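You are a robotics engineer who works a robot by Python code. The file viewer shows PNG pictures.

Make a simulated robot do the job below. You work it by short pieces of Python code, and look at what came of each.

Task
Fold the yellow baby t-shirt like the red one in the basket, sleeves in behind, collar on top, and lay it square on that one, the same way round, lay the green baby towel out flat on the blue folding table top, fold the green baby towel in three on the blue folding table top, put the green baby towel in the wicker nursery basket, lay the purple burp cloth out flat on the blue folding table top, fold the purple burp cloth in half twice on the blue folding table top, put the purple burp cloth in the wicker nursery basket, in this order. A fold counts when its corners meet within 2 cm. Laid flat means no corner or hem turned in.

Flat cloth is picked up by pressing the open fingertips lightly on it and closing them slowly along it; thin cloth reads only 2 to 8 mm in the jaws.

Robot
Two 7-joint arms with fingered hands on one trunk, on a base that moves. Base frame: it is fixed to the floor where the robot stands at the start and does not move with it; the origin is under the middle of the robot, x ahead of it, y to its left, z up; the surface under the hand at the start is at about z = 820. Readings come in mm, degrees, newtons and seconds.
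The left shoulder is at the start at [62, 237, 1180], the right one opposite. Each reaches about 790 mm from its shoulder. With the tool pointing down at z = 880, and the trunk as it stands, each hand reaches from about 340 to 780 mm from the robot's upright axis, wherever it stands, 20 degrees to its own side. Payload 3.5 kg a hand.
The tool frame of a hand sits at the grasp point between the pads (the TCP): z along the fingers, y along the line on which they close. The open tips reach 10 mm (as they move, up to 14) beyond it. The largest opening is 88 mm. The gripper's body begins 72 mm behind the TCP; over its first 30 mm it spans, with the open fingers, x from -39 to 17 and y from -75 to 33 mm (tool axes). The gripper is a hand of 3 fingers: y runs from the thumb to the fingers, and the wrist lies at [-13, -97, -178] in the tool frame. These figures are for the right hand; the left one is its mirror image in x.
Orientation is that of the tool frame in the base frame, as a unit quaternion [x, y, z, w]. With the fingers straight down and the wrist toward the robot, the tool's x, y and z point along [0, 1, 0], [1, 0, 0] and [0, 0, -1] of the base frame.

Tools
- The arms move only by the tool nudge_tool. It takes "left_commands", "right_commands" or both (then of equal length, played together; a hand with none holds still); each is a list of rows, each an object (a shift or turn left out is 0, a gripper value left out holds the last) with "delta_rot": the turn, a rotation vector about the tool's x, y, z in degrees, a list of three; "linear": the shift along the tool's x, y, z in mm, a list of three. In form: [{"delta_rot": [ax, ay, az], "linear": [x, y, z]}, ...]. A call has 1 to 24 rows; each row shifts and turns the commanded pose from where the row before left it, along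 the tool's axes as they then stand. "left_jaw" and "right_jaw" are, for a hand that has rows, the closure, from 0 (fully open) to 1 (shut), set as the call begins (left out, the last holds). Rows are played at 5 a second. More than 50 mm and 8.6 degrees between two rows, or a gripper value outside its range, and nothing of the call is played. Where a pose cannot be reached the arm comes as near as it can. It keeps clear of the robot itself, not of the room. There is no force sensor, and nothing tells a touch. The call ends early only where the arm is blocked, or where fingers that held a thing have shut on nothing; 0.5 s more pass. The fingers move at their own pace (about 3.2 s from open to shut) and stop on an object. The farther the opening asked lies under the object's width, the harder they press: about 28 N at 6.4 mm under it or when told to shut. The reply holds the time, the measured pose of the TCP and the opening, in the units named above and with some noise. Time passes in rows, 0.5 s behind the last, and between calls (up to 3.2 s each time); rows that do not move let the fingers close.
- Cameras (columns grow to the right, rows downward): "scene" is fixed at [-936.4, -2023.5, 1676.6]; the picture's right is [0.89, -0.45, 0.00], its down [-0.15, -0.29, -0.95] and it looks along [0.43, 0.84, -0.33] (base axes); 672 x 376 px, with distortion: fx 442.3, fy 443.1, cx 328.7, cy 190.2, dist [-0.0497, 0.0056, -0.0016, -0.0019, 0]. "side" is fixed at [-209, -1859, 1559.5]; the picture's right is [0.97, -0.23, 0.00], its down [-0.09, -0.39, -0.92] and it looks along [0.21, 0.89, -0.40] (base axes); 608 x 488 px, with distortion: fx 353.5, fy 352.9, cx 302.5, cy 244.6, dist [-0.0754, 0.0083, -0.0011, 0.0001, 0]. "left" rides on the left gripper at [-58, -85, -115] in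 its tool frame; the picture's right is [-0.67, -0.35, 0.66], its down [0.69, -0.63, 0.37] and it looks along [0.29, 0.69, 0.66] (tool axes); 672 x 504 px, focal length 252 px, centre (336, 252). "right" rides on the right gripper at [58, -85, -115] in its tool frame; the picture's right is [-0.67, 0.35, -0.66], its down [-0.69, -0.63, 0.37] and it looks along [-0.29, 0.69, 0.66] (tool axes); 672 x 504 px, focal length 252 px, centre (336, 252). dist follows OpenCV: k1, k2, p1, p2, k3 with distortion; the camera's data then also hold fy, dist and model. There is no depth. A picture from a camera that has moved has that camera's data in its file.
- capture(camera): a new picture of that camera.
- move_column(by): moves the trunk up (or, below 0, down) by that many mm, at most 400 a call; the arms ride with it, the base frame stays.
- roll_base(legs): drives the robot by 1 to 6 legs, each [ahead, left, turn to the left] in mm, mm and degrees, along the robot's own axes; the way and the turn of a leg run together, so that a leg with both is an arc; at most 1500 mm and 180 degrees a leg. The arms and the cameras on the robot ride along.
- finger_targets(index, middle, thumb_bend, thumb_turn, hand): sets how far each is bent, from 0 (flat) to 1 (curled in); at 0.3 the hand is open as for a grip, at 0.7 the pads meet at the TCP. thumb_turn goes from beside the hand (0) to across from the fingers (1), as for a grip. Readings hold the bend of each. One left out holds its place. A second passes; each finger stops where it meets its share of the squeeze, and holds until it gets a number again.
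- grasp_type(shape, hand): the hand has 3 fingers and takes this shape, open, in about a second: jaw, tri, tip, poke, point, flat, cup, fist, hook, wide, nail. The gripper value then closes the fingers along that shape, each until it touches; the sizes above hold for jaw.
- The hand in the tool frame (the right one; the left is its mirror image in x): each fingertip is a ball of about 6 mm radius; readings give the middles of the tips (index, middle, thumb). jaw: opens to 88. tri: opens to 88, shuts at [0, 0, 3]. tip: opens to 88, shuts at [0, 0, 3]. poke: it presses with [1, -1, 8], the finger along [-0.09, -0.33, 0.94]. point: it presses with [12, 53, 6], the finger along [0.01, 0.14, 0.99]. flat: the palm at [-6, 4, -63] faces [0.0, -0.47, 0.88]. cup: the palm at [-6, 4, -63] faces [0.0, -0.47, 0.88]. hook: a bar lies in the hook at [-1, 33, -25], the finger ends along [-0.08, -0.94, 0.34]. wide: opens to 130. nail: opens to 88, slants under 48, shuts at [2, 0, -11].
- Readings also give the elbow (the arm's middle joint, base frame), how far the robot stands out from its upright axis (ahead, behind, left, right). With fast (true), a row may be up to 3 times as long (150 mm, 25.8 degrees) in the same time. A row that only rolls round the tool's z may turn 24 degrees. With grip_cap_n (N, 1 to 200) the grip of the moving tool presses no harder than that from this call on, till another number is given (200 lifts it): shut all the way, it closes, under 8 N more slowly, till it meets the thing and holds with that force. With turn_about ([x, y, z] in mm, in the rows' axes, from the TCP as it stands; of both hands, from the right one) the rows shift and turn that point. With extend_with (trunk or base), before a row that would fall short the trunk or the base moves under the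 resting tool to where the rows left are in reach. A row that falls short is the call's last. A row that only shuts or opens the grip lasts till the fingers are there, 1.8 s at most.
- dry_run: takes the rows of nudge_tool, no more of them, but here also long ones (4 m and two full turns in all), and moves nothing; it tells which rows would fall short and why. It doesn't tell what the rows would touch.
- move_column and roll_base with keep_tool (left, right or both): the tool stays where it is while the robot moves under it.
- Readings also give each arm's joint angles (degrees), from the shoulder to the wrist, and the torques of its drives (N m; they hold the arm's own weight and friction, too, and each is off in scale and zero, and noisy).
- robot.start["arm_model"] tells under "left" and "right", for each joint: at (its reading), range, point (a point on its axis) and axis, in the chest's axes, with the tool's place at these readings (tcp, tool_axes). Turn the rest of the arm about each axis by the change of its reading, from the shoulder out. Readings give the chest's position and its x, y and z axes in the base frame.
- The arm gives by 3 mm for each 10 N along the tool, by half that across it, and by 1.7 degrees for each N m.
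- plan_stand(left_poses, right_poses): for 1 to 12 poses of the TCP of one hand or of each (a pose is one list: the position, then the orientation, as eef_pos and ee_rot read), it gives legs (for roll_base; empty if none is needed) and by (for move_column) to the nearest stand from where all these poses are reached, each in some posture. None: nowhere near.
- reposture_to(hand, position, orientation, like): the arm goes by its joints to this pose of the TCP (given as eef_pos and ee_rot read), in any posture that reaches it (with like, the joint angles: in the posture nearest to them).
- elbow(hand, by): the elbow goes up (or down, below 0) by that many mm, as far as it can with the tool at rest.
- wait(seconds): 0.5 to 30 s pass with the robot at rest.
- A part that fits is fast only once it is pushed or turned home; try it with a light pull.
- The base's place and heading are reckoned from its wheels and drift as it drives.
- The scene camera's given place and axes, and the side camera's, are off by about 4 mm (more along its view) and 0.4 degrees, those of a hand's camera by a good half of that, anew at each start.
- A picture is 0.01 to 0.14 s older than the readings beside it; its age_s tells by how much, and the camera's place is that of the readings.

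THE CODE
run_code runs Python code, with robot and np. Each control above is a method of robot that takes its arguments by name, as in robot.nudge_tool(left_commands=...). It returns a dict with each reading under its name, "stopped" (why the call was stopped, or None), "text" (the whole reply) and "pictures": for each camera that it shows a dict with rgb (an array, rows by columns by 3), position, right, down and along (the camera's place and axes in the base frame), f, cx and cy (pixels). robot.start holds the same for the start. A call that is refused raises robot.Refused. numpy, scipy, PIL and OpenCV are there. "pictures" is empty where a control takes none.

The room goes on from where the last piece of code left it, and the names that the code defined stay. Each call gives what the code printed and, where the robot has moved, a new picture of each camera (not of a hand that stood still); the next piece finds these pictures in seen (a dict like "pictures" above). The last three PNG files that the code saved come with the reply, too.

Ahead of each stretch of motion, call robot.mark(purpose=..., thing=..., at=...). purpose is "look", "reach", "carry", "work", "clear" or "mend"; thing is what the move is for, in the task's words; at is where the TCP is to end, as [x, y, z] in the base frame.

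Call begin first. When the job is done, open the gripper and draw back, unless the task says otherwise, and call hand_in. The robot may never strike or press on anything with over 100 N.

Request:
begin()

```text
The code runs in /workdir/runs/start0.
t: 0.0
left_eef_pos: [542.4, 68.4, 1093.8]
left_ee_rot: [0.707, 0.707, -0.001, -0.001]
left_width: 87.5
left_shape: jaw
left_bend: [0.3, 0.3, 0.3, 0.97]
left_fingertips: [[-4.9, 48.6, 1.4], [8.5, 49.3, 2.9], [-0.3, -49.6, 1.6]]
left_joint angles: [65.1, -12.2, 6.2, 100.2, 53.1, -162.4, 79.5]
left_joint torques: [14.33, 1.75, -0.4, 2.09, 0.0, -0.05, -0.08]
left_elbow: [299.0, 123.0, 1029.0]
right_eef_pos: [397.0, -396.4, 1142.5]
right_ee_rot: [0.707, 0.707, 0.001, -0.001]
right_width: 87.5
right_shape: jaw
right_bend: [0.3, 0.3, 0.3, 0.97]
right_fingertips: [[4.7, 49.2, 2.2], [-8.5, 50.8, 3.4], [0.0, -49.9, 1.1]]
right_joint angles: [34.0, 137.7, -27.5, 123.1, 129.6, -45.0, 33.8]
right_joint torques: [3.07, 7.01, 4.44, -3.26, -0.09, 0.17, -0.05]
right_elbow: [20.0, -455.0, 1383.0]
trunk travel left (down, up): [-251.0, 204.0]
robot x, y, heading: [-0.0, -2.9, 0.1]
stands out: [610.0, 230.0, 320.0, 530.0]
chest position: [6.3, -1.8, 1174.4]
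chest axes: [[0.9936, 0.0002, -0.1134], [0.0, 1.0, 0.0015], [0.1134, -0.0015, 0.9936]]
at 0 s; pictures: scene, right, left, side
```

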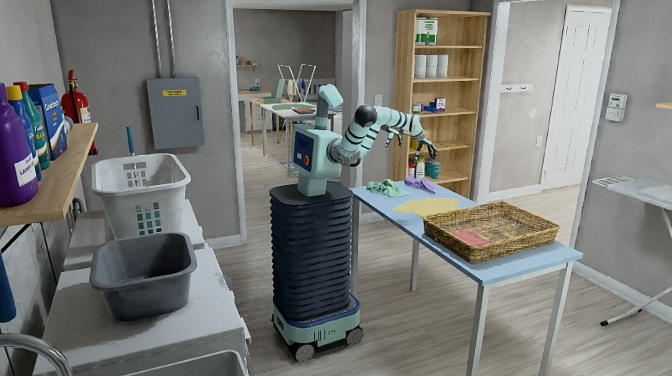

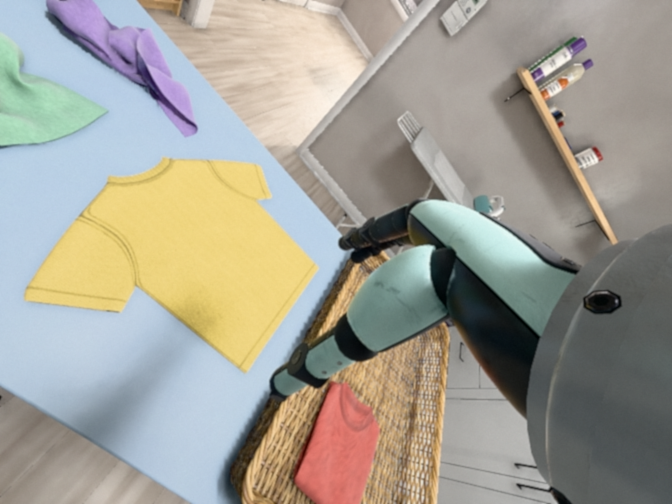

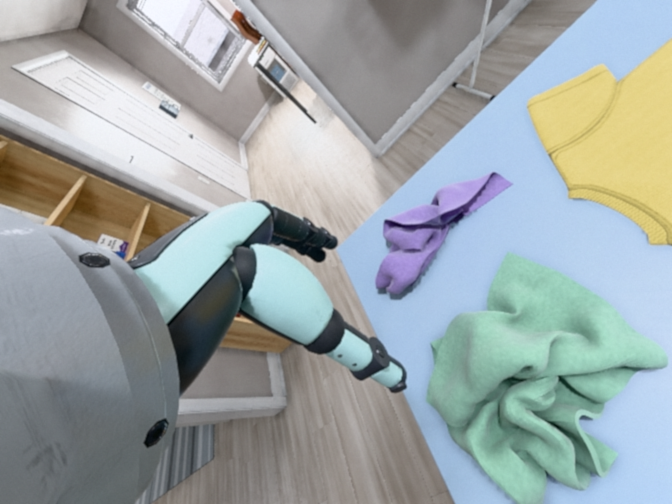

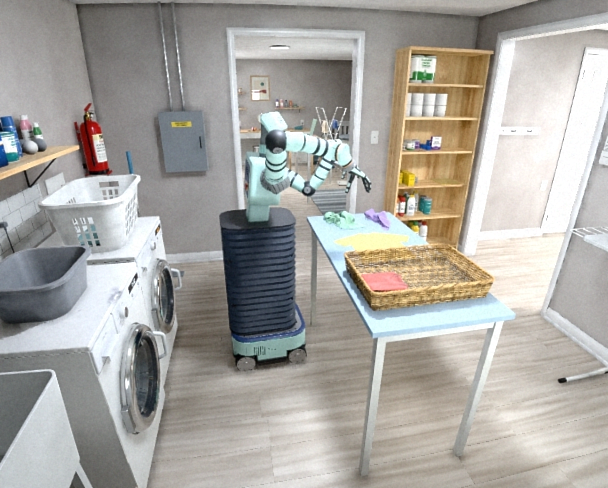

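```python
import json, os
s=robot.start
for k,v in s.items():
    if k not in('pictures','text'): print(k, v)
for c,p in s['pictures'].items():
    print(c,{k:(v if k!='rgb' else v.shape) for k,v in p.items()})
print(os.getcwd(), os.listdir('.'))
print([m for m in dir(robot) if not m.startswith('_')])
```

```text
stopped None
t 0.0
left_eef_pos [542.4, 68.4, 1093.8]
left_ee_rot [0.707, 0.707, -0.001, -0.001]
left_width 87.5
left_shape jaw
left_bend [0.3, 0.3, 0.3, 0.97]
left_fingertips [[-4.9, 48.6, 1.4], [8.5, 49.3, 2.9], [-0.3, -49.6, 1.6]]
left_joint angles [65.1, -12.2, 6.2, 100.2, 53.1, -162.4, 79.5]
left_joint torques [14.33, 1.75, -0.4, 2.09, 0.0, -0.05, -0.08]
left_elbow [299.0, 123.0, 1029.0]
right_eef_pos [397.0, -396.4, 1142.5]
right_ee_rot [0.707, 0.707, 0.001, -0.001]
right_width 87.5
right_shape jaw
right_bend [0.3, 0.3, 0.3, 0.97]
right_fingertips [[4.7, 49.2, 2.2], [-8.5, 50.8, 3.4], [0.0, -49.9, 1.1]]
right_joint angles [34.0, 137.7, -27.5, 123.1, 129.6, -45.0, 33.8]
right_joint torques [3.07, 7.01, 4.44, -3.26, -0.09, 0.17, -0.05]
right_elbow [20.0, -455.0, 1383.0]
trunk travel left (down, up) [-251.0, 204.0]
robot x, y, heading [-0.0, -2.9, 0.1]
stands out [610.0, 230.0, 320.0, 530.0]
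chest position [6.3, -1.8, 1174.4]
chest axes [[0.9936, 0.0002, -0.1134], [0.0, 1.0, 0.0015], [0.1134, -0.0015, 0.9936]]
arm_model {'left': {'at': [65.09, -12.23, 6.22, 100.22, 53.13, -162.37, 79.51], 'range': [[-66.0, 170.0], [-23.0, 147.0], [-147.0, 147.0], [2.0, 144.0], [-164.0, 164.0], [-164.0, 164.0], [-172.0, 172.0]], 'point': [[37.2, 174.8, 0.7], [55.2, 238.8, 11.7], [126.7, 206.2, -32.9], [306.9, 125.1, -111.8], [360.8, 104.6, -35.1], [422.5, 84.9, 148.2], [460.4, 84.8, 108.3]], 'axis': [[0.0005, -0.9558, -0.294], [0.4192, -0.2668, 0.8678], [-0.7911, 0.3617, 0.4933], [-0.3974, -0.917, 0.0349], [-0.3173, 0.1016, -0.9429], [-0.9617, -0.1583, -0.224], [-0.6891, 0.0016, 0.7246]], 'slides': [False, False, False, False, False, False, False], 'tcp': [539.0, 71.8, -17.4], 'tool_axes': [[-0.0001, 1.0, -0.0024], [0.9935, 0.0004, 0.1143], [0.1143, -0.0023, -0.9935]]}, 'right': {'at': [33.96, 137.67, -27.48, 123.1, 129.6, -44.95, 33.77], 'range': [[-66.0, 170.0], [-23.0, 147.0], [-147.0, 147.0], [2.0, 144.0], [-164.0, 164.0], [-164.0, 164.0], [-172.0, 172.0]], 'point': [[37.1, -171.2, 1.2], [48.2, -237.6, 4.6], [22.5, -300.6, 64.0], [-9.9, -452.8, 209.1], [85.9, -450.9, 213.4], [272.0, -405.2, 181.1], [310.0, -405.3, 141.3]], 'axis': [[-0.0009, -0.9549, 0.297], [-0.8283, -0.1657, -0.5353], [-0.285, -0.6979, 0.6571], [-0.0459, 0.6947, 0.7179], [0.9577, 0.235, -0.1662], [0.6939, -0.7195, -0.0283], [0.69, -0.0012, -0.7238]], 'slides': [False, False, False, False, False, False, False], 'tcp': [388.8, -392.8, 15.6], 'tool_axes': [[-0.0006, 1.0, -0.0022], [0.9933, 0.0008, 0.1155], [0.1155, -0.0021, -0.9933]]}}
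scene {'position': array([ -936.4, -2023.5,  1676.6]), 'right': array([ 0.8922, -0.4516,  0.    ]), 'down': array([-0.1468, -0.2901, -0.9457]), 'along': array([ 0.4271,  0.8438, -0.3251]), 'f': 442.3, 'cx': 328.7, 'cy': 190.2, 'fy': 443.1, 'dist': array([-0.0497,  0.0056, -0.0016, -0.0019,  0.    ]), 'model': 'radial', 'age_s': 0.086, 'rgb': (376, 672, 3)}
right {'position': array([ 311.4, -337.9, 1257. ]), 'right': array([ 0.349 , -0.6696,  0.6556]), 'down': array([-0.6284, -0.6862, -0.3664]), 'along': array([ 0.6952, -0.2841, -0.6602]), 'f': 251.7, 'cx': 336.0, 'cy': 252.0, 'age_s': 0.105, 'rgb': (504, 672, 3)}
left {'position': array([ 457.4,   10.1, 1208.4]), 'right': array([-0.3484, -0.6702, -0.6554]), 'down': array([-0.6305,  0.6849, -0.3653]), 'along': array([ 0.6937,  0.2859, -0.6611]), 'f': 251.7, 'cx': 336.0, 'cy': 252.0, 'age_s': 0.092, 'rgb': (504, 672, 3)}
side {'position': array([ -209. , -1859. ,  1559.5]), 'right': array([ 0.9728, -0.2317,  0.    ]), 'down': array([-0.0935, -0.3925, -0.915 ]), 'along': array([ 0.212 ,  0.8901, -0.4035]), 'f': 353.5, 'cx': 302.5, 'cy': 244.6, 'fy': 352.9, 'dist': array([-0.0754,  0.0083, -0.0011,  0.0001,  0.    ]), 'model': 'radial', 'age_s': 0.087, 'rgb': (488, 608, 3)}
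/workdir/runs/start0 ['now.json', '.link', '.new', '.mark', '.shown', 'printed.txt', 'pics']
['Refused', 'start']
at 0 s; pictures: none, as the robot has not moved
```

```python
import cv2
from PIL import Image, ImageDraw
from scipy.spatial.transform import Rotation as Rot
def proj(p,P):
    P=np.asarray(P,float); d=P-p['position']
    x=d@p['right']; y=d@p['down']; z=d@p['along']
    z=np.where(z<1e-3,np.nan,z)
    x=x/z;y=y/z
    if 'dist' in p:
        k1,k2,p1,p2,k3=p['dist']; r2=x*x+y*y
        f=1+k1*r2+k2*r2**2+k3*r2**3
        x,y=x*f+2*p1*x*y+p2*(r2+2*x*x), y*f+p1*(r2+2*y*y)+2*p2*x*y
    return np.stack([p['f']*x+p['cx'],p.get('fy',p['f'])*y+p['cy']],-1)
def ray(p,uv):
    u,v=uv
    if 'dist' in p:
        K=np.array([[p['f'],0,p['cx']],[0,p['fy'],p['cy']],[0,0,1]])
        x,y=cv2.undistortPoints(np.array([[[u,v]]],float),K,np.array(p['dist'])).ravel()
    else: x=(u-p['cx'])/p['f'];y=(v-p['cy'])/p['f']
    d=p['right']*x+p['down']*y+p['along']; return d/np.linalg.norm(d)
def hit(p,uv,z=820):
    d=ray(p,uv); return p['position']+d*(z-p['position'][2])/d[2]
def tri(*obs):
    A=np.zeros((3,3));b=np.zeros(3)
    for p,uv in obs:
        d=ray(p,uv);M=np.eye(3)-np.outer(d,d);A+=M;b+=M@p['position']
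    X=np.linalg.solve(A,b)
    return X,[round(float(np.linalg.norm(np.cross(X-p['position'],ray(p,uv)))),1) for p,uv in obs]
def ortho(p,xr=(250,950),yr=(-950,450),z=820,s=1.0,grid=50,name=None,pts=()):
    # picture up = +x, picture left = +y
    xs=np.arange(xr[1],xr[0],-1/s); ys=np.arange(yr[1],yr[0],-1/s)
    X,Y=np.meshgrid(xs,ys,indexing='ij')
    uv=proj(p,np.stack([X,Y,np.full_like(X,z)],-1))
    uv=np.nan_to_num(uv,nan=-10).astype(np.float32)
    im=cv2.remap(np.ascontiguousarray(p['rgb']),uv[...,0],uv[...,1],cv2.INTER_CUBIC)
    if grid:
        ov=im.copy()
        for x in range(int(np.ceil(xr[0]/grid))*grid,xr[1],grid):
            r=int(round((xr[1]-x)*s)); cv2.line(ov,(0,r),(im.shape[1],r),(0,0,0),1)
        for y in range(int(np.ceil(yr[0]/grid))*grid,yr[1],grid):
            c=int(round((yr[1]-y)*s)); cv2.line(ov,(c,0),(c,im.shape[0]),(0,0,0),1)
        im=cv2.addWeighted(ov,0.25,im,0.75,0)
        for x in range(int(np.ceil(xr[0]/grid))*grid,xr[1],grid):
            r=int(round((xr[1]-x)*s)); cv2.putText(im,str(x),(2,r-2),0,0.4,(255,0,0),1)
        for y in range(int(np.ceil(yr[0]/grid))*grid,yr[1],grid):
            c=int(round((yr[1]-y)*s)); cv2.putText(im,str(y),(c+2,12),0,0.4,(255,0,0),1)
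    for q in pts:
        cv2.circle(im,(int((yr[1]-q[1])*s),int((xr[1]-q[0])*s)),3,(255,0,255),-1)
    if name: Image.fromarray(im).save(name)
    return im
def crop(p,box,k,name):
    im=Image.fromarray(p['rgb']).crop(box); im=im.resize((im.width*k,im.height*k),Image.BICUBIC); im.save(name)
P0=robot.start['pictures']
ortho(P0['right'],name='o_r.png'); ortho(P0['left'],name='o_l.png')
crop(P0['side'],(290,190,530,350),5,'side.png')
```

```text
at 0 s; pictures: o_r.png, o_l.png, side.png
```

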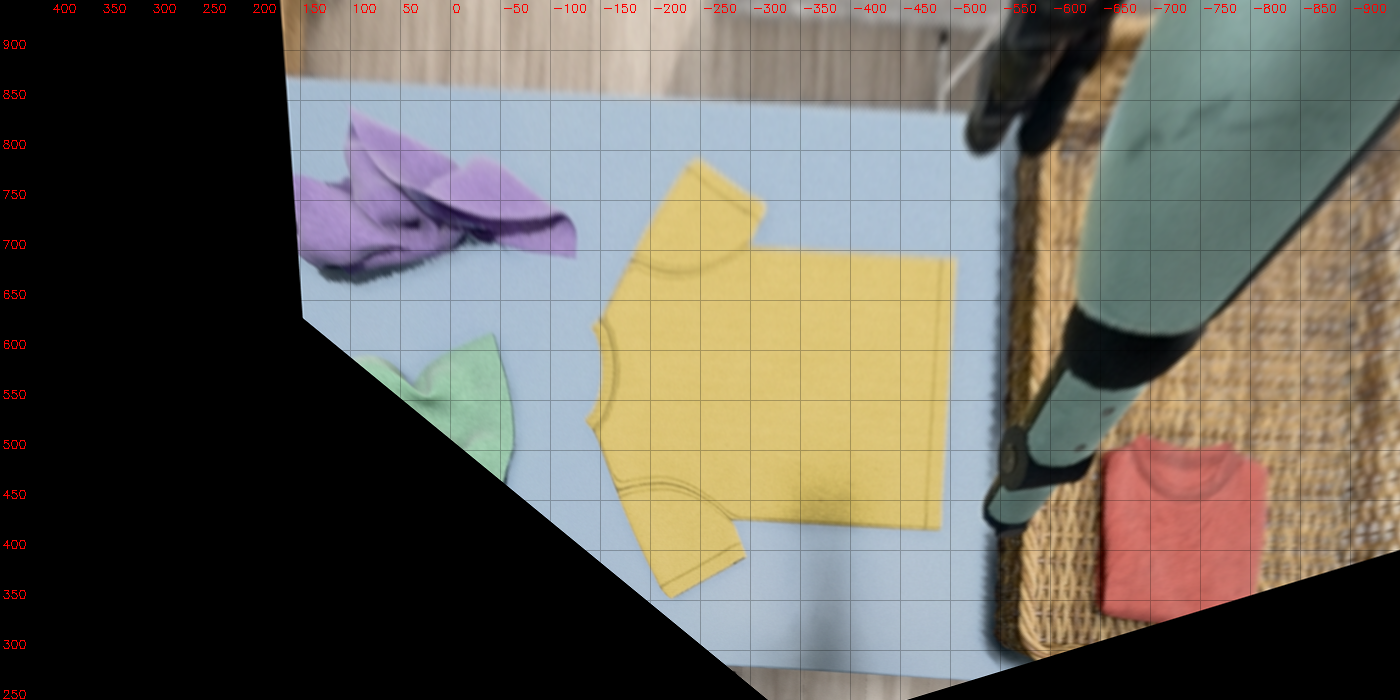

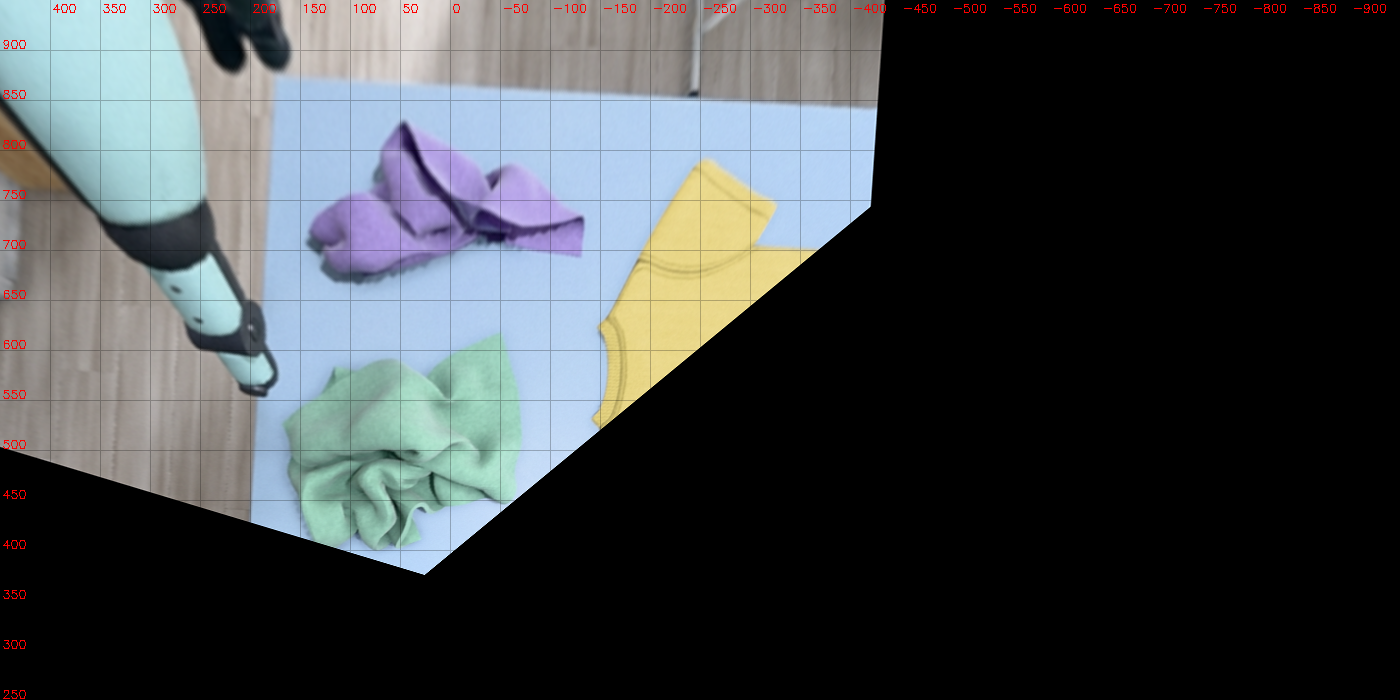

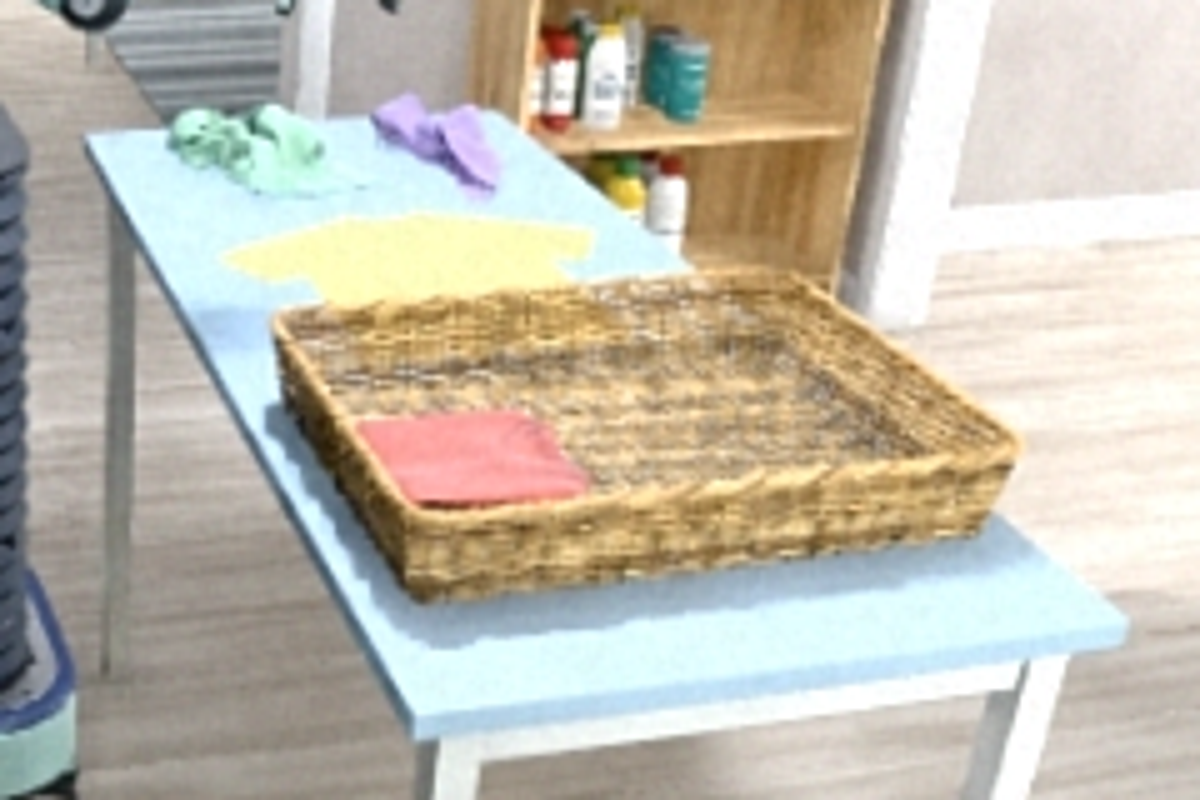

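```python
crop(P0['right'],(220,340,460,504),5,'red.png')
crop(P0['right'],(10,130,340,390),4,'yel.png')
crop(P0['scene'],(340,150,600,300),5,'scene.png')
```

```text
at 0 s; pictures: red.png, yel.png, scene.png
```

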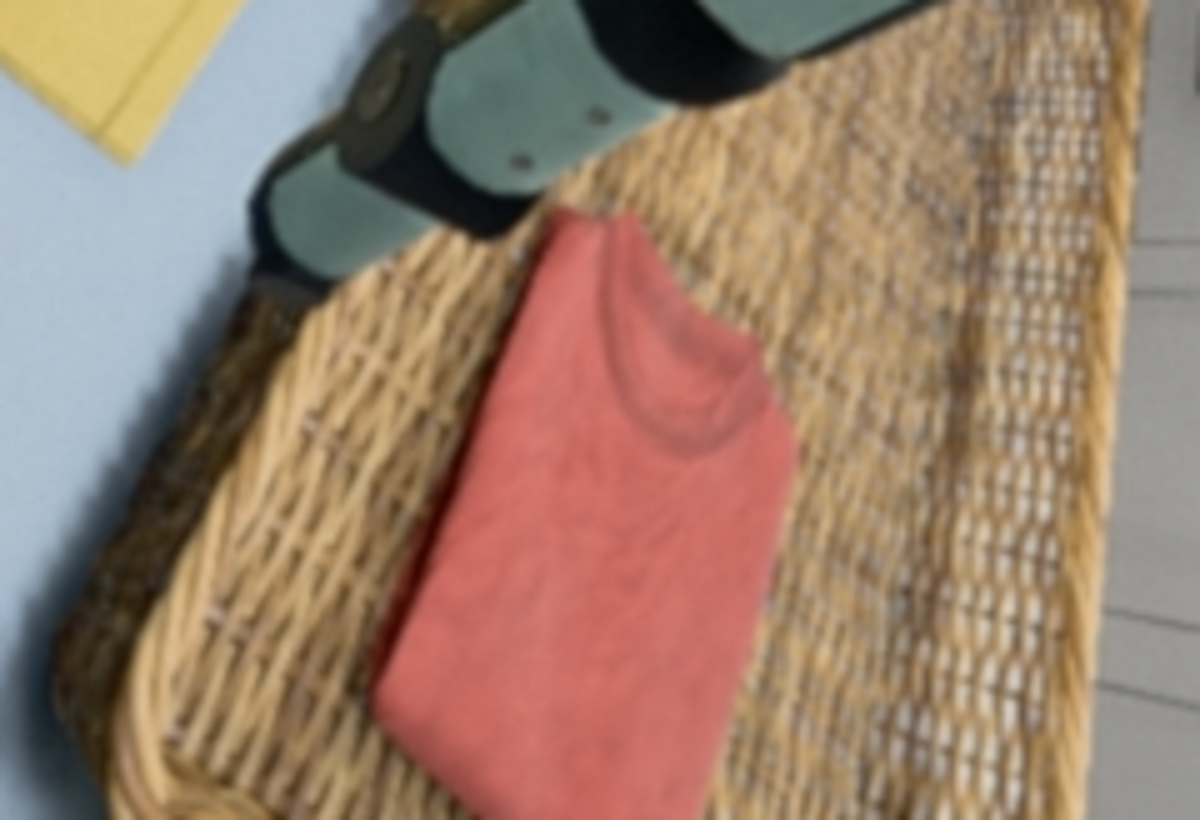

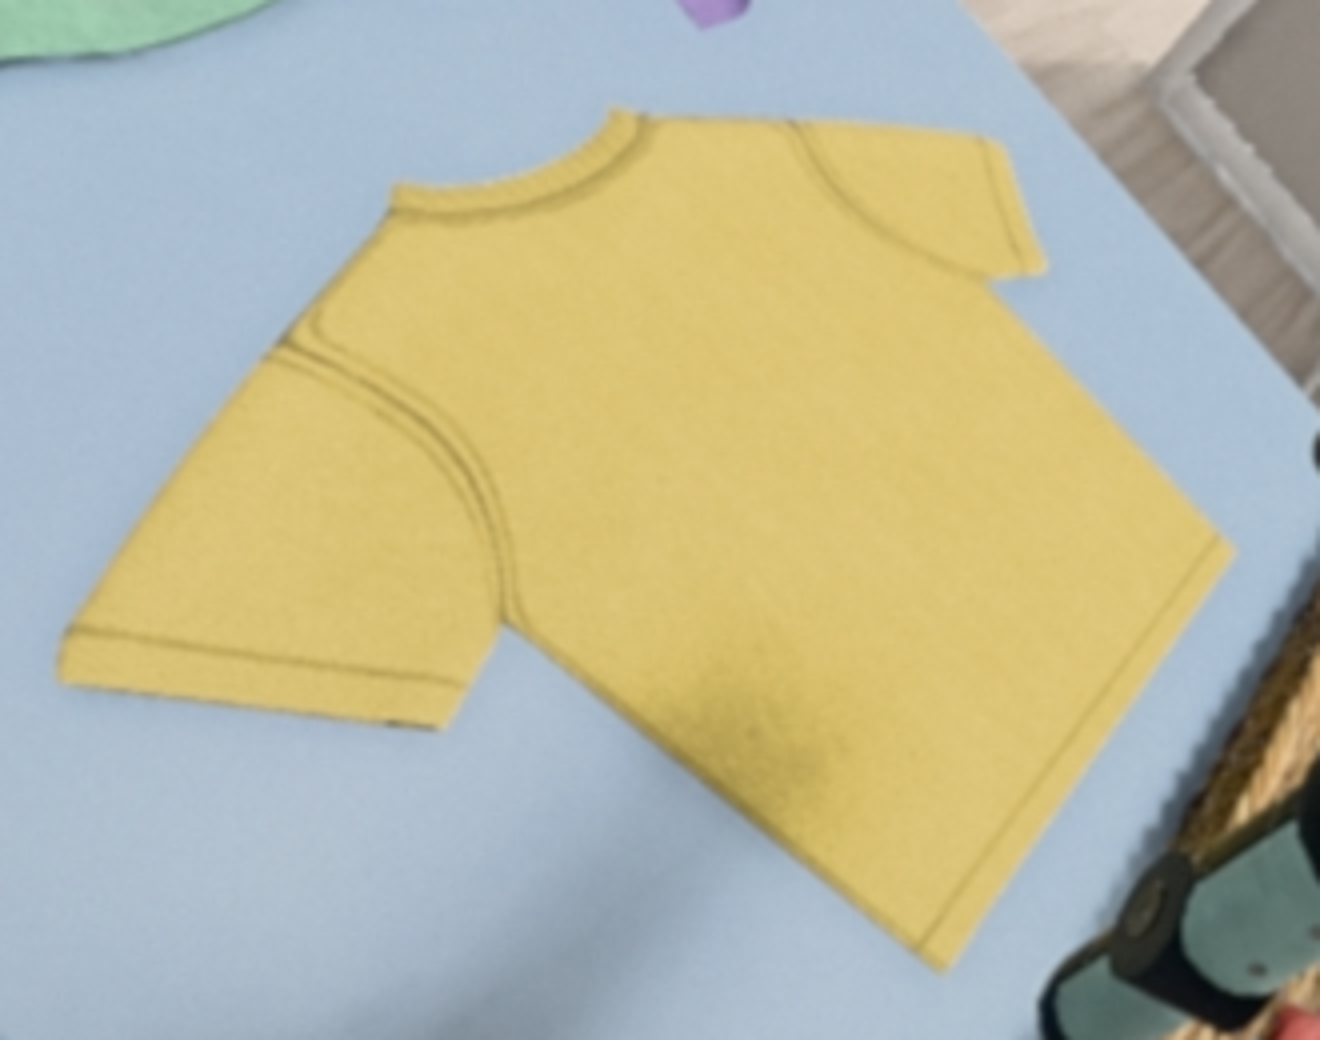

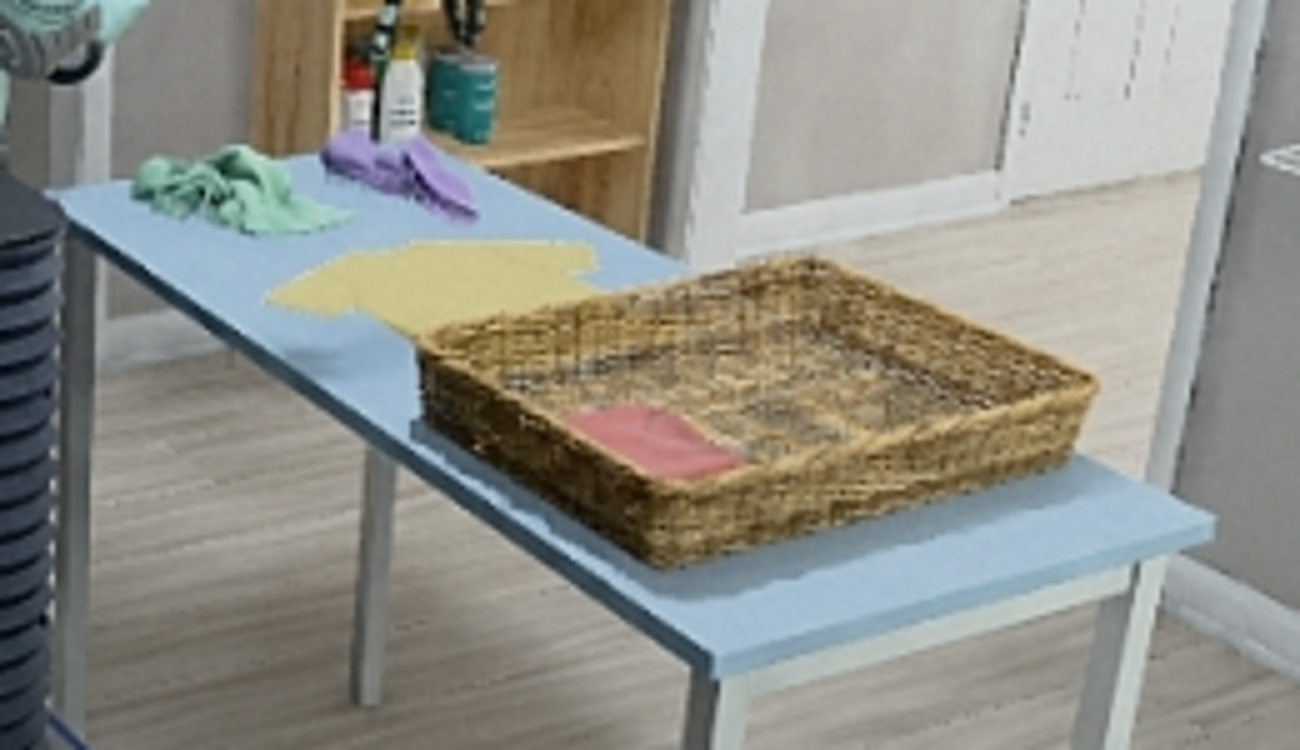

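```python
np.set_printoptions(precision=1,suppress=True)
R_,L_,S_,C_=P0['right'],P0['left'],P0['side'],P0['scene']
def c4(u,v): return (10+u/4-0.5,130+v/4-0.5)
def sd(u,v): return (290+u/5-0.5,190+v/5-0.5)
def sc(u,v): return (340+u/5-0.5,150+v/5-0.5)
def rd(u,v): return (220+u/5-0.5,340+v/5-0.5)
print('far sleeve low',tri((R_,c4(1048,270)),(L_,(603.5,64))))
print('far sleeve tip',tri((R_,c4(1002,142)),(L_,(527.5,101))))
print('collar far',tri((R_,c4(612,106)),(L_,(569,197))))
print('collar near',tri((R_,c4(395,185)),(L_,(649,243))))
print('green corner',tri((R_,(108,112)),(L_,(507,254))))
print('table corners')
for a,b in [((415,715),(712,655)),((1128,620),(1215,517)),((84,137),(48,192))]:
    print(tri((S_,sd(*a)),(C_,sc(*b))), hit(S_,sd(*a)),hit(C_,sc(*b)))
print('rim')
for a,b in [((277,315),(418,335)),((420,515),(672,490)),((1022,442),(1098,378)),((785,270),(812,257))]:
    print(tri((S_,sd(*a)),(C_,sc(*b))))
print('rim near-left', tri((S_,sd(277,315)),(C_,sc(418,335)),(R_,rd(125,790))))
print('red shoulder L', tri((S_,sd(520,411)),(C_,sc(640,405)),(R_,rd(555,207))))
print('red shoulder R', tri((S_,sd(590,487)),(C_,sc(745,462)),(R_,rd(795,430))))
print('red fold L', tri((S_,sd(352,422)),(R_,rd(375,700))))
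for n,q in dict(ftip=(1002,142),flow=(1048,270),fpit=(988,281),fhem=(1238,549),nhem=(946,973),npit=(503,622),nlow=(443,729),ntip=(58,683),nsh=(283,340),ncol=(395,185),fcol=(612,106),fsh=(792,121)).items():
    print(n,hit(R_,c4(*q),822))
```

```text
far sleeve low (array([ 734.2, -316.5,  830.9]), [0.3, 0.3])
far sleeve tip (array([ 784.1, -246.8,  828.1]), [0.3, 0.3])
collar far (array([ 619. , -144.3,  828.2]), [1.2, 1.2])
collar near (array([ 529.1, -138.4,  825.8]), [2.5, 2.5])
green corner (array([613.8, -46.6, 822.5]), [0.8, 0.8])
table corners
(array([ 240.7, -984.1,  814.4]), [1.1, 1.1]) [ 237.8 -988.9  820. ] [ 231.9 -992.6  820. ]
(array([  793. , -1022. ,   817.9]), [2.6, 2.6]) [  792.6 -1020.5   820. ] [  785.  -1028.4   820. ]
(array([288.7, 130.1, 840.7]), [0.5, 0.5]) [303.4 188.8 820. ] [318.4 182.2 820. ]
rim
(array([ 290.8, -553.8,  909.7]), [1.2, 1.2])
(array([ 278.3, -887.9,  905.2]), [3.9, 3.9])
(array([ 770.4, -905.3,  907.7]), [2.6, 2.6])
(array([ 799.5, -551.6,  899.2]), [1.6, 1.6])
rim near-left (array([ 298.9, -539.5,  902.4]), [2.8, 3.3, 1.0])
red shoulder L (array([ 488.7, -640.9,  835. ]), [2.4, 2.4, 1.6])
red shoulder R (array([ 475.3, -785.6,  842.5]), [2.8, 3.8, 2.1])
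red fold L (array([ 335.1, -635.3,  843.6]), [2.6, 2.6])
ftip [ 791.3 -245.6  822. ]
flow [ 743.5 -316.1  822. ]
fpit [ 704.7 -299.5  822. ]
fhem [ 691.8 -505.1  822. ]
nhem [ 420.7 -489.8  822. ]
npit [ 429.6 -281.4  822. ]
nlow [ 393.4 -295.7  822. ]
ntip [ 351.5 -221.1  822. ]
nsh [ 459.9 -167.4  822. ]
ncol [ 528.4 -136.2  822. ]
fcol [ 622.  -141.4  822. ]
fsh [ 689.1 -181.6  822. ]
at 0 s; pictures: none, as the robot has not moved
```

```python
from scipy.spatial.transform import Slerp
R0=Rot.from_matrix(np.array([[0,1,0],[1,0,0],[0,0,-1]]).T)
def ori(yaw=0,pitch=0,roll=0):
    # yaw about base z; pitch>0: fingers point toward the tool's own forward; roll>0: fingers point to its left
    return Rot.from_euler('z',yaw,degrees=True)*Rot.from_euler('y',-pitch,degrees=True)*Rot.from_euler('x',roll,degrees=True)*R0
def P(x,y,z,yaw=0,pitch=0,roll=0): return (np.array([x,y,z],float),ori(yaw,pitch,roll))
def pl(p): return [float(a) for a in list(p[0])+list(p[1].as_quat())]
last=dict(robot.start)
def meas(h,r=None):
    r=r or last; return (np.array(r[h+'_eef_pos'],float),Rot.from_quat(r[h+'_ee_rot']))
def ypr(R):
    e=(R*R0.inv()).as_euler('ZYX',degrees=True); return np.array([e[0],-e[1],e[2]])
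cmd={h:meas(h) for h in('left','right')}
def rows_from(p0,poses):
    out=[];p,R=p0
    for q,Q in poses:
        out.append({'linear':[float(a) for a in R.inv().apply(q-p)],'delta_rot':[float(a) for a in np.degrees((R.inv()*Q).as_rotvec())]})
        p,R=q,Q
    return out
def show(r=None):
    r=r or last
    print('t',r['t'],'stopped',r.get('stopped'),'base',r.get('robot x, y, heading'),'chest',r.get('chest position'))
    for h in('left','right'):
        m=meas(h,r)
        print(' ',h,m[0],ypr(m[1]),'err',m[0]-cmd[h][0],'w',r[h+'_width'],'q',np.array(r[h+'_joint angles']).round(0),'elb',r[h+'_elbow'])
Lp=[P(760,-275,830,0),P(510,-265,835,0,40),P(385,-260,830,0),P(620,-275,835,0,-20),P(640,-175,830,-60),P(620,-490,835,-60)]
Rp=[P(675,-485,830,0),P(580,-480,835,0,40),P(435,-470,830,0),P(530,-475,835,0,-20),P(505,-165,830,45),P(490,-480,835,45)]
r=robot.plan_stand(left_poses=[pl(p) for p in Lp],right_poses=[pl(p) for p in Rp]); print(r['text'] if isinstance(r,dict) else r)
```

```text
legs: [[75.0, -75.0, 0.0], [0.0, 0.0, -30.0]]
by: -200.0
at 0 s; pictures: scene, side
```

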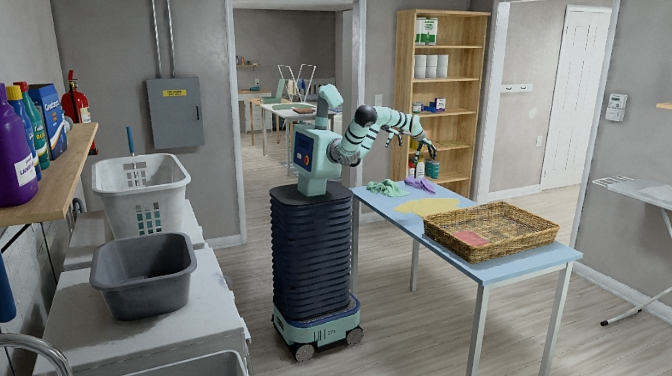

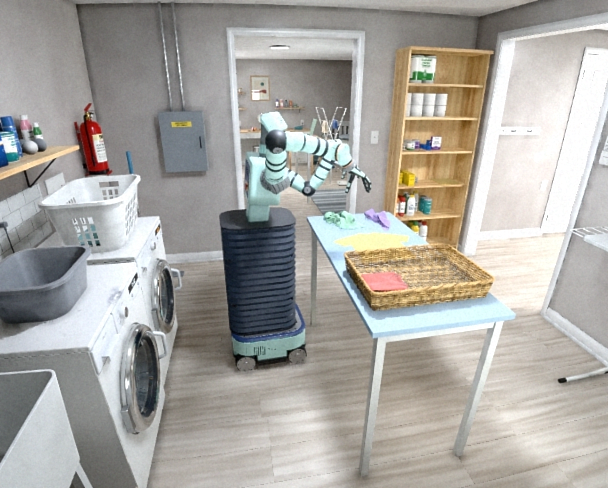

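```python
from scipy.optimize import least_squares
AM=robot.start['arm_model']
def chest_of(r): return np.array(r['chest position'],float), np.array(r['chest axes'],float).T
def fk_c(h,q,full=False):
    m=AM[h]; R=np.eye(3); t=np.zeros(3); pts=[];axs=[]
    for i in range(7):
        a=np.array(m['axis'][i]);a=a/np.linalg.norm(a);p=np.array(m['point'][i])
        pts.append(R@p+t);axs.append(R@a)
        th=np.radians(q[i]-m['at'][i]);K=np.array([[0,-a[2],a[1]],[a[2],0,-a[0]],[-a[1],a[0],0]])
        Ri=np.eye(3)+np.sin(th)*K+(1-np.cos(th))*K@K
        t=R@(p-Ri@p)+t;R=R@Ri
    pos=R@np.array(m['tcp'])+t; Rt=R@np.array(m['tool_axes']).T
    return (pos,Rt,np.array(pts),np.array(axs)) if full else (pos,Rt)
def fk(h,q,ch):
    pos,Rt,pts,axs=fk_c(h,q,True); return ch[1]@pos+ch[0], ch[1]@Rt, pts@ch[1].T+ch[0], axs@ch[1].T
def ik(h,pose,ch,q0,it=60,center=0.0):
    rg=np.array(AM[h]['range']);q=np.clip(np.array(q0,float),rg[:,0]+2,rg[:,1]-2);Rg=pose[1].as_matrix()
    for k in range(it):
        p,R,pts,axs=fk(h,q,ch)
        e=np.r_[(pose[0]-p)/200,Rot.from_matrix(Rg@R.T).as_rotvec()]
        J=np.vstack([np.cross(axs,p-pts).T/200,axs.T])
        w=np.ones(7)
        for _ in range(2):
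            Jw=J*w; dq=w*(Jw.T@np.linalg.solve(Jw@Jw.T+1e-3*np.eye(6),e))
            if center:
                u=(q-rg.mean(1))/((rg[:,1]-rg[:,0])/2); g=-center*u**5
                N=np.eye(7)-np.linalg.pinv(Jw,1e-3)@Jw; dq=dq+w*(N@(w*g))
            w=np.where(((q<=rg[:,0]+2.01)&(dq<0))|((q>=rg[:,1]-2.01)&(dq>0)),0,w)
        dq=np.degrees(dq); dq*=min(1,15/max(1e-9,np.abs(dq).max()))
        q=np.clip(q+dq,rg[:,0]+2,rg[:,1]-2)
        if np.linalg.norm(e)<1e-3 and not center: break
    p,R,pts,axs=fk(h,q,ch)
    return q,np.linalg.norm(pose[0]-p),np.degrees(Rot.from_matrix(Rg@R.T).magnitude()),pts[3]
ch0=chest_of(robot.start)
for h in('left','right'):
    print(fk(h,robot.start[h+'_joint angles'],ch0)[0], robot.start[h+'_eef_pos'])
rng=np.random.default_rng(0)
def sols(h,pose,ch,n=30):
    rg=np.array(AM[h]['range']);out=[]
    for i in range(n):
        q,e,a,el=ik(h,pose,ch,rng.uniform(rg[:,0],rg[:,1]),80,0.05)
        if e<2 and a<1 and not any(np.abs(q-o[0]).max()<20 for o in out): out.append((q,el))
    return out
ch=(ch0[0]+[20,-370,-100],ch0[1])
for h,pp in(('left',Lp),('right',Rp)):
    for p in pp[:3]:
        print(h,p[0],ypr(p[1]))
        for q,el in sols(h,p,ch,16): print('    ',q.round(0),el.round(0))
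```

```text
[ 540.    70.4 1096.1] [542.4, 68.4, 1093.8]
[ 394.3 -394.7 1145.4] [397.0, -396.4, 1142.5]
left [ 760. -275.  830.] [ 0. -0.  0.]
left [ 510. -265.  835.] [ 0. 40.  0.]
     [  7.  -0. -23. 124. -15. -63.  43.] [  94. -144.  770.]
     [  53.   46.  -74.  126.   13. -107.  126.] [292.  32. 936.]
     [  60.   48.  -82.  126.  126.  111. -117.] [310.  29. 965.]
     [ 14.  14. -32. 125. -12. -74.  64.] [135. -75. 781.]
left [ 385. -260.  830.] [ 0. -0.  0.]
     [  12.  -11.  -21.  139.   33. -144.   64.] [ 116. -203.  782.]
     [ 104.   52. -110.  142.   68.  -93.  153.] [ 352.  -12. 1160.]
     [ 120.   44. -126.  141. -162.   78.  -63.] [ 349.  -68. 1224.]
     [ 11. -13. -20. 139.  99. 142. 129.] [ 112. -213.  784.]
right [ 675. -485.  830.] [ 0. -0.  0.]
     [ 95.  39. -97.  71.  81. -58.  83.] [ 378. -681. 1101.]
     [ 57.   7.  -7.  70.  34. -99.  51.] [ 328. -594.  904.]
     [ 106.   36. -118.   71. -113.   43. -118.] [ 379. -651. 1147.]
     [ 58.  -7.  14.  70.  15. -97.  35.] [ 314. -533.  900.]
     [ 62. -15.  28.  70. 127.  93. 149.] [ 308. -496.  911.]
right [ 580. -480.  835.] [ 0. 40.  0.]
     [ 19.   0. -17. 111. -11. -59.  43.] [ 156. -596.  782.]
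     [ 56.  45. -69. 113.  10. -91. 119.] [ 303. -764.  945.]
     [  82.   47. -100.  113.  142.   98.  -93.] [ 353. -740. 1049.]
     [ 25.  17. -29. 112.  -7. -70.  67.] [ 195. -674.  803.]
     [ 15. -20.  -3. 111. 146.  49. 167.] [ 128. -501.  795.]
     [ 117.   24. -145.  112.   41.  -96. -169.] [ 374. -584. 1181.]
right [ 435. -470.  830.] [ 0. -0.  0.]
     [  50.   41.  -50.  131.  160.  131. -153.] [ 294. -753.  920.]
     [ 22.  -7. -17. 130. 107. 141. 138.] [ 165. -554.  790.]
     [ 119.   44. -124.  131. -155.   70.  -70.] [ 350. -678. 1219.]
     [  28.    9.  -25.  130.   57. -149.   93.] [ 204. -630.  800.]
     [ 104.   51. -108.  132.   68.  -84.  142.] [ 353. -726. 1161.]
at 0 s; pictures: none, as the robot has not moved
```

```python
crop(S_,(200,100,400,400),4,'side.png'); crop(C_,(250,80,450,376),4,'scene.png')
def hity(p,uv,y):
    d=ray(p,uv); return p['position']+d*(y-p['position'][1])/d[1]
for uv in[(296,225),(297,260),(296,300),(305,325),(306,345),(219,215)]:
    print(uv,[hity(S_,uv,y) for y in(-150,-80,0)])
QN=np.array([95,42,-97,90,75,-70,105.])
def chk(h,poses,ch,q0=QN,quiet=False):
    q=q0;out=[]
    for p in poses:
        q,e,a,el=ik(h,p,ch,q,60,0.03)
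        if not quiet: print('  ',h,p[0],ypr(p[1]),'q',q.round(0),'e %.0f a %.0f'%(e,a),'elb',el.round(0))
        out.append(q)
    return out
Lp=[P(749,-268,830,-34),P(640,-265,960,-15,20),P(510,-255,835,20,35),P(391,-247,830,29),P(630,-262,835,-20,0)]
Rp=[P(672,-485,830,-3),P(585,-480,835,-3,35),P(440,-470,830,-3),P(530,-475,835,-3,-20)]
for dx,dz in((30,-60),(50,0),(50,-80)):
    print(dx,dz); ch=(ch0[0]+[dx,-370,dz],ch0[1]); chk('left',Lp,ch); chk('right',Rp,ch)
```

```text
(296, 225) [array([ 162.8, -150. ,  901.6]), array([178. , -80. , 874.7]), array([195.4,   0. , 843.9])]
(297, 260) [array([ 166.8, -150. ,  694.9]), array([182.2, -80. , 659.5]), array([199.8,   0. , 619.1])]
(296, 300) [array([ 159.1, -150. ,  435.7]), array([174.2, -80. , 389.7]), array([191.5,   0. , 337.1])]
(305, 325) [array([ 213.6, -150. ,  247.8]), array([231. , -80. , 194.1]), array([250.7,   0. , 132.7])]
(306, 345) [array([ 220.6, -150. ,   92.2]), array([238.2, -80. ,  32.1]), array([258.3,   0. , -36.6])]
(219, 215) [array([-228.2, -150. ,  989.1]), array([-229. ,  -80. ,  965.7]), array([-229.9,    0. ,  939. ])]
30 -60
   left [ 749. -268.  830.] [-34.  -0.   0.] q [ 83.  18. -67.  19. 109. -52. -11.] e 12 a 0 elb [ 390. -150. 1060.]
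   left [ 640. -265.  960.] [-15.  20.   0.] q [ 83.  56. -74. 103.  53. -62.  87.] e 0 a 0 elb [ 348.   31. 1123.]
   left [ 510. -255.  835.] [20. 35.  0.] q [  40.   30.  -62.  117.   17. -129.  130.] e 0 a 0 elb [267. -28. 895.]
   left [ 391. -247.  830.] [29. -0.  0.] q [  10.   -5.  -30.  132.   21. -148.   98.] e 0 a 0 elb [ 117. -175.  815.]
   left [ 630. -262.  835.] [-20.  -0.   0.] q [ 49.  21. -23.  84.  56. -92.  43.] e 0 a 0 elb [314. -69. 924.]
   right [ 672. -485.  830.] [-3. -0.  0.] q [ 86.  38. -89.  73.  72. -63.  90.] e 0 a 0 elb [ 385. -688. 1100.]
   right [ 585. -480.  835.] [-3. 35. -0.] q [ 62.  44. -80. 109.  18. -96. 130.] e 0 a 0 elb [ 332. -750. 1004.]
   right [ 440. -470.  830.] [-3. -0.  0.] q [  59.   46.  -68.  129.   67. -118.  130.] e 0 a 0 elb [ 322. -764. 1000.]
   right [ 530. -475.  835.] [ -3. -20.   0.] q [  70.   43.  -64.   97.   90. -101.  101.] e 0 a 0 elb [ 356. -735. 1043.]
50 0
   left [ 749. -268.  830.] [-34.  -0.   0.] q [ 80.  11. -65.   8. 112. -47. -23.] e 3 a 0 elb [ 400. -179. 1095.]
   left [ 640. -265.  960.] [-15.  20.   0.] q [ 92.   9. -18.   4.  64. -70.   8.] e 111 a 30 elb [ 412. -196. 1179.]
   left [ 510. -255.  835.] [20. 35.  0.] q [  52.  -21.  -87.    4.    8. -110.  165.] e 114 a 31 elb [ 262. -292.  970.]
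   left [ 391. -247.  830.] [29. -0.  0.] q [  74.  -21.  -97.    4.  102. -123.  127.] e 151 a 44 elb [ 309. -315. 1039.]
   left [ 630. -262.  835.] [-20.  -0.   0.] q [  88.  -21. -145.    4.  162.  -70.   56.] e 238 a 28 elb [ 329. -316. 1073.]
   right [ 672. -485.  830.] [-3. -0.  0.] q [ 80.  36. -91.  73.  63. -60.  95.] e 0 a 0 elb [ 400. -688. 1125.]
   right [ 585. -480.  835.] [-3. 35. -0.] q [ 53.  40. -80. 104.   7. -93. 130.] e 0 a 0 elb [ 328. -745. 1017.]
   right [ 440. -470.  830.] [-3. -0.  0.] q [  43.   40.  -64.  126.   51. -116.  122.] e 0 a 0 elb [ 291. -760.  988.]
   right [ 530. -475.  835.] [ -3. -20.   0.] q [  58.   38.  -59.   97.   79. -102.   99.] e 0 a 0 elb [ 350. -732. 1041.]
50 -80
   left [ 749. -268.  830.] [-34.  -0.   0.] q [ 83.  27. -73.  38. 106. -52.   4.] e 0 a 0 elb [ 411. -102. 1055.]
   left [ 640. -265.  960.] [-15.  20.   0.] q [ 87.  59. -76. 109.  56. -65.  91.] e 0 a 0 elb [ 362.   39. 1125.]
   left [ 510. -255.  835.] [20. 35.  0.] q [  40.   30.  -62.  122.   21. -137.  132.] e 0 a 0 elb [286. -26. 875.]
   left [ 391. -247.  830.] [29. -0.  0.] q [   6.  -12.  -31.  137.   13. -148.   90.] e 0 a 0 elb [ 116. -209.  800.]
   left [ 630. -262.  835.] [-20.  -0.   0.] q [  46.   15.  -15.   91.   54. -103.   43.] e 0 a 0 elb [320. -91. 883.]
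   right [ 672. -485.  830.] [-3. -0.  0.] q [ 88.  42. -90.  81.  73. -67.  95.] e 0 a 0 elb [ 401. -703. 1098.]
   right [ 585. -480.  835.] [-3. 35. -0.] q [  64.   46.  -81.  116.   22. -102.  132.] e 0 a 0 elb [ 353. -757.  994.]
   right [ 440. -470.  830.] [-3. -0.  0.] q [  62.   47.  -69.  135.   74. -123.  138.] e 0 a 0 elb [ 349. -765.  996.]
   right [ 530. -475.  835.] [ -3. -20.   0.] q [  72.   46.  -65.  103.   94. -104.  106.] e 0 a 0 elb [ 374. -745. 1037.]
at 0 s; pictures: side.png, scene.png
```

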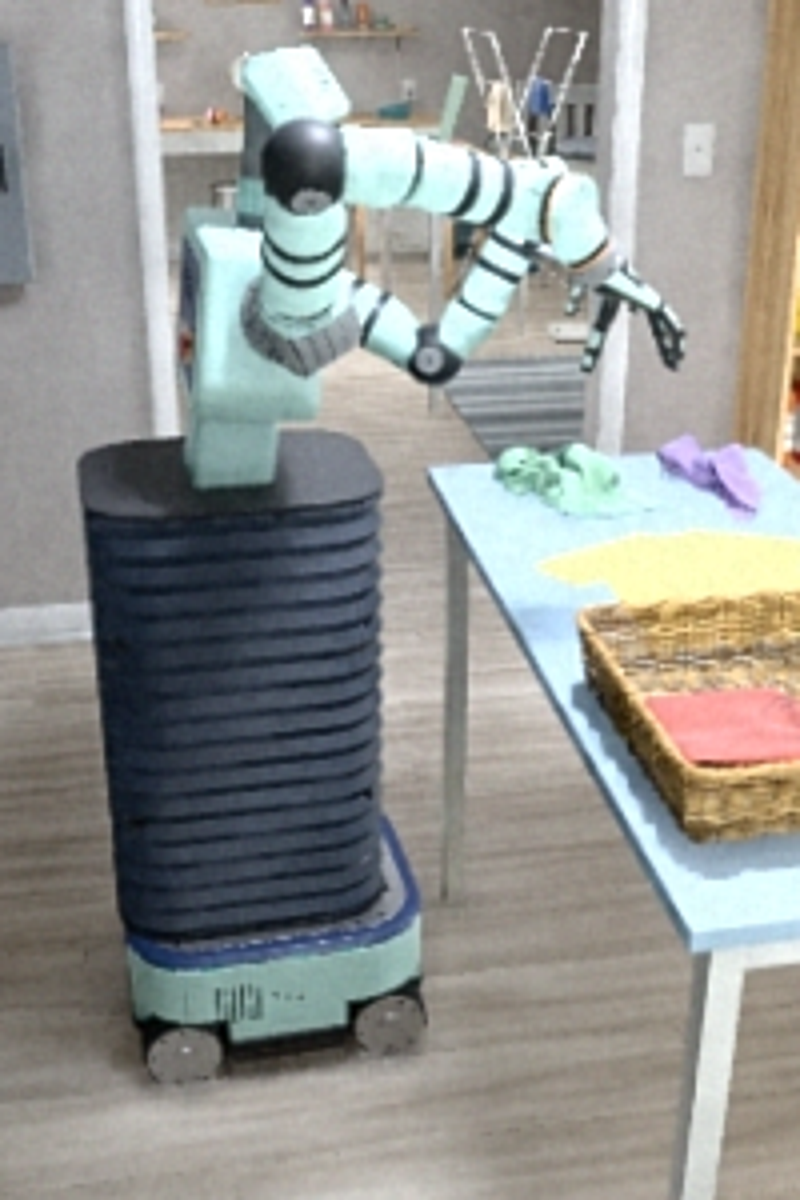

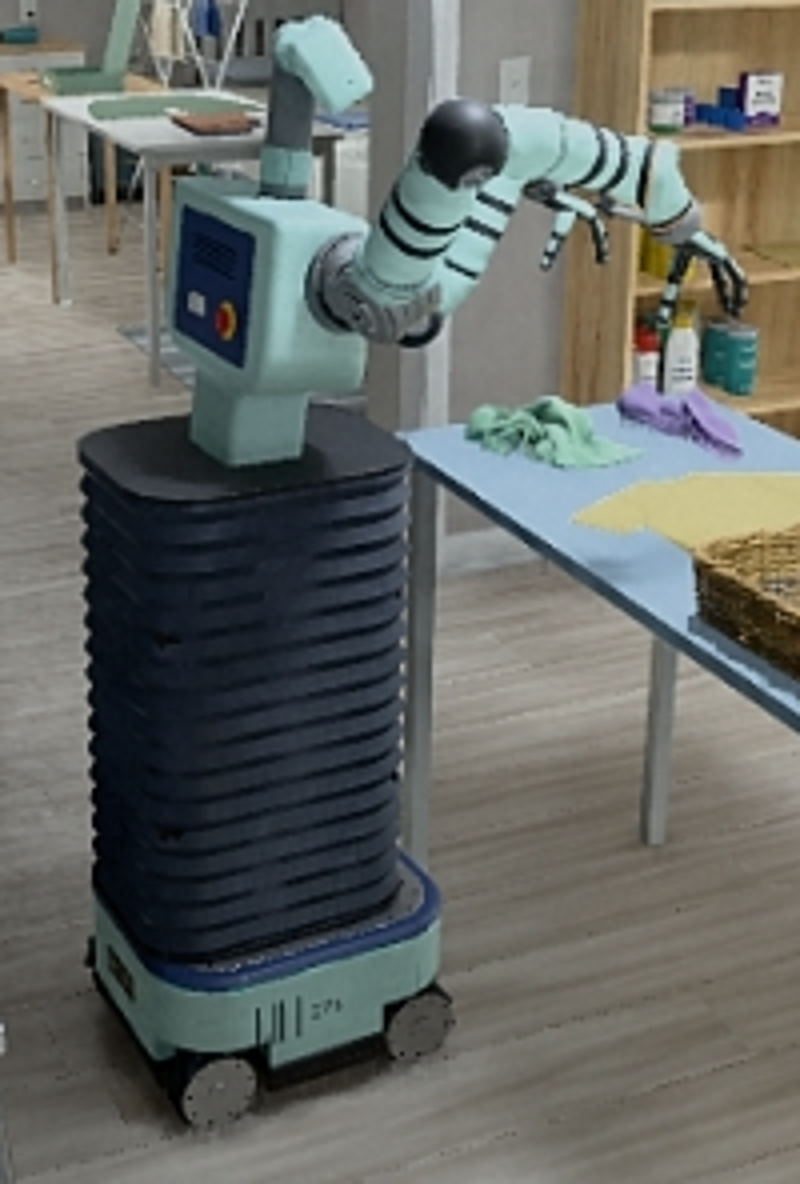

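```python
def sync(r,hs=('left','right')):
    global last
    last=r
    for h in hs: cmd[h]=meas(h,r)
robot.mark(purpose='reach',thing='yellow baby t-shirt',at=[749,-268,830])
r=robot.roll_base(legs=[[45,-370,0]]); sync(r); show(); print(list(r['pictures'].keys()))
PA={c:robot.capture(camera=c)['pictures'][c] for c in('left','right')}
r=robot.move_column(by=-70); sync(r); show(); print(r['chest axes'],r['stands out'])
ortho(PA['right'],xr=(250,900),yr=(-1000,0),s=1.3,name='o_r.png'); ortho(PA['left'],xr=(250,900),yr=(-700,300),s=1.3,name='o_l.png')
```

```text
t 2.8 stopped None base [43.8, -357.4, 0.1] chest [52.0, -360.6, 1174.4]
  left [ 588.  -291.6 1093.8] [-0.2 -0.1  0.2] err [0. 0. 0.] w 87.5 q [  65.  -12.    6.  100.   53. -162.   80.] elb [344.0, -235.0, 1029.0]
  right [ 442.2 -756.  1142. ] [ 0.  -0.1  0.2] err [0. 0. 0.] w 87.8 q [ 34. 138. -28. 123. 130. -45.  34.] elb [65.0, -813.0, 1382.0]
[]
t 4.2 stopped None base [43.9, -357.2, 0.1] chest [78.0, -359.3, 1101.0]
  left [ 599.2 -290.1  991.1] [ 0.  -3.4  0.2] err [0. 0. 0.] w 87.5 q [  67.  -15.    9.  102.   50. -165.   78.] elb [353.0, -250.0, 937.0]
  right [ 441.3 -754.6 1073.7] [-0.2  0.1  0.2] err [0. 0. 0.] w 87.8 q [ 52. 141. -38. 128. 132. -48.  33.] elb [61.0, -809.0, 1301.0]
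[[0.9799, -0.0011, -0.1994], [0.0015, 1.0, 0.0019], [0.1994, -0.0021, 0.9799]] [620.0, 230.0, 320.0, 530.0]
at 4 s; pictures: scene, right, left, side, o_r.png, o_l.png
```

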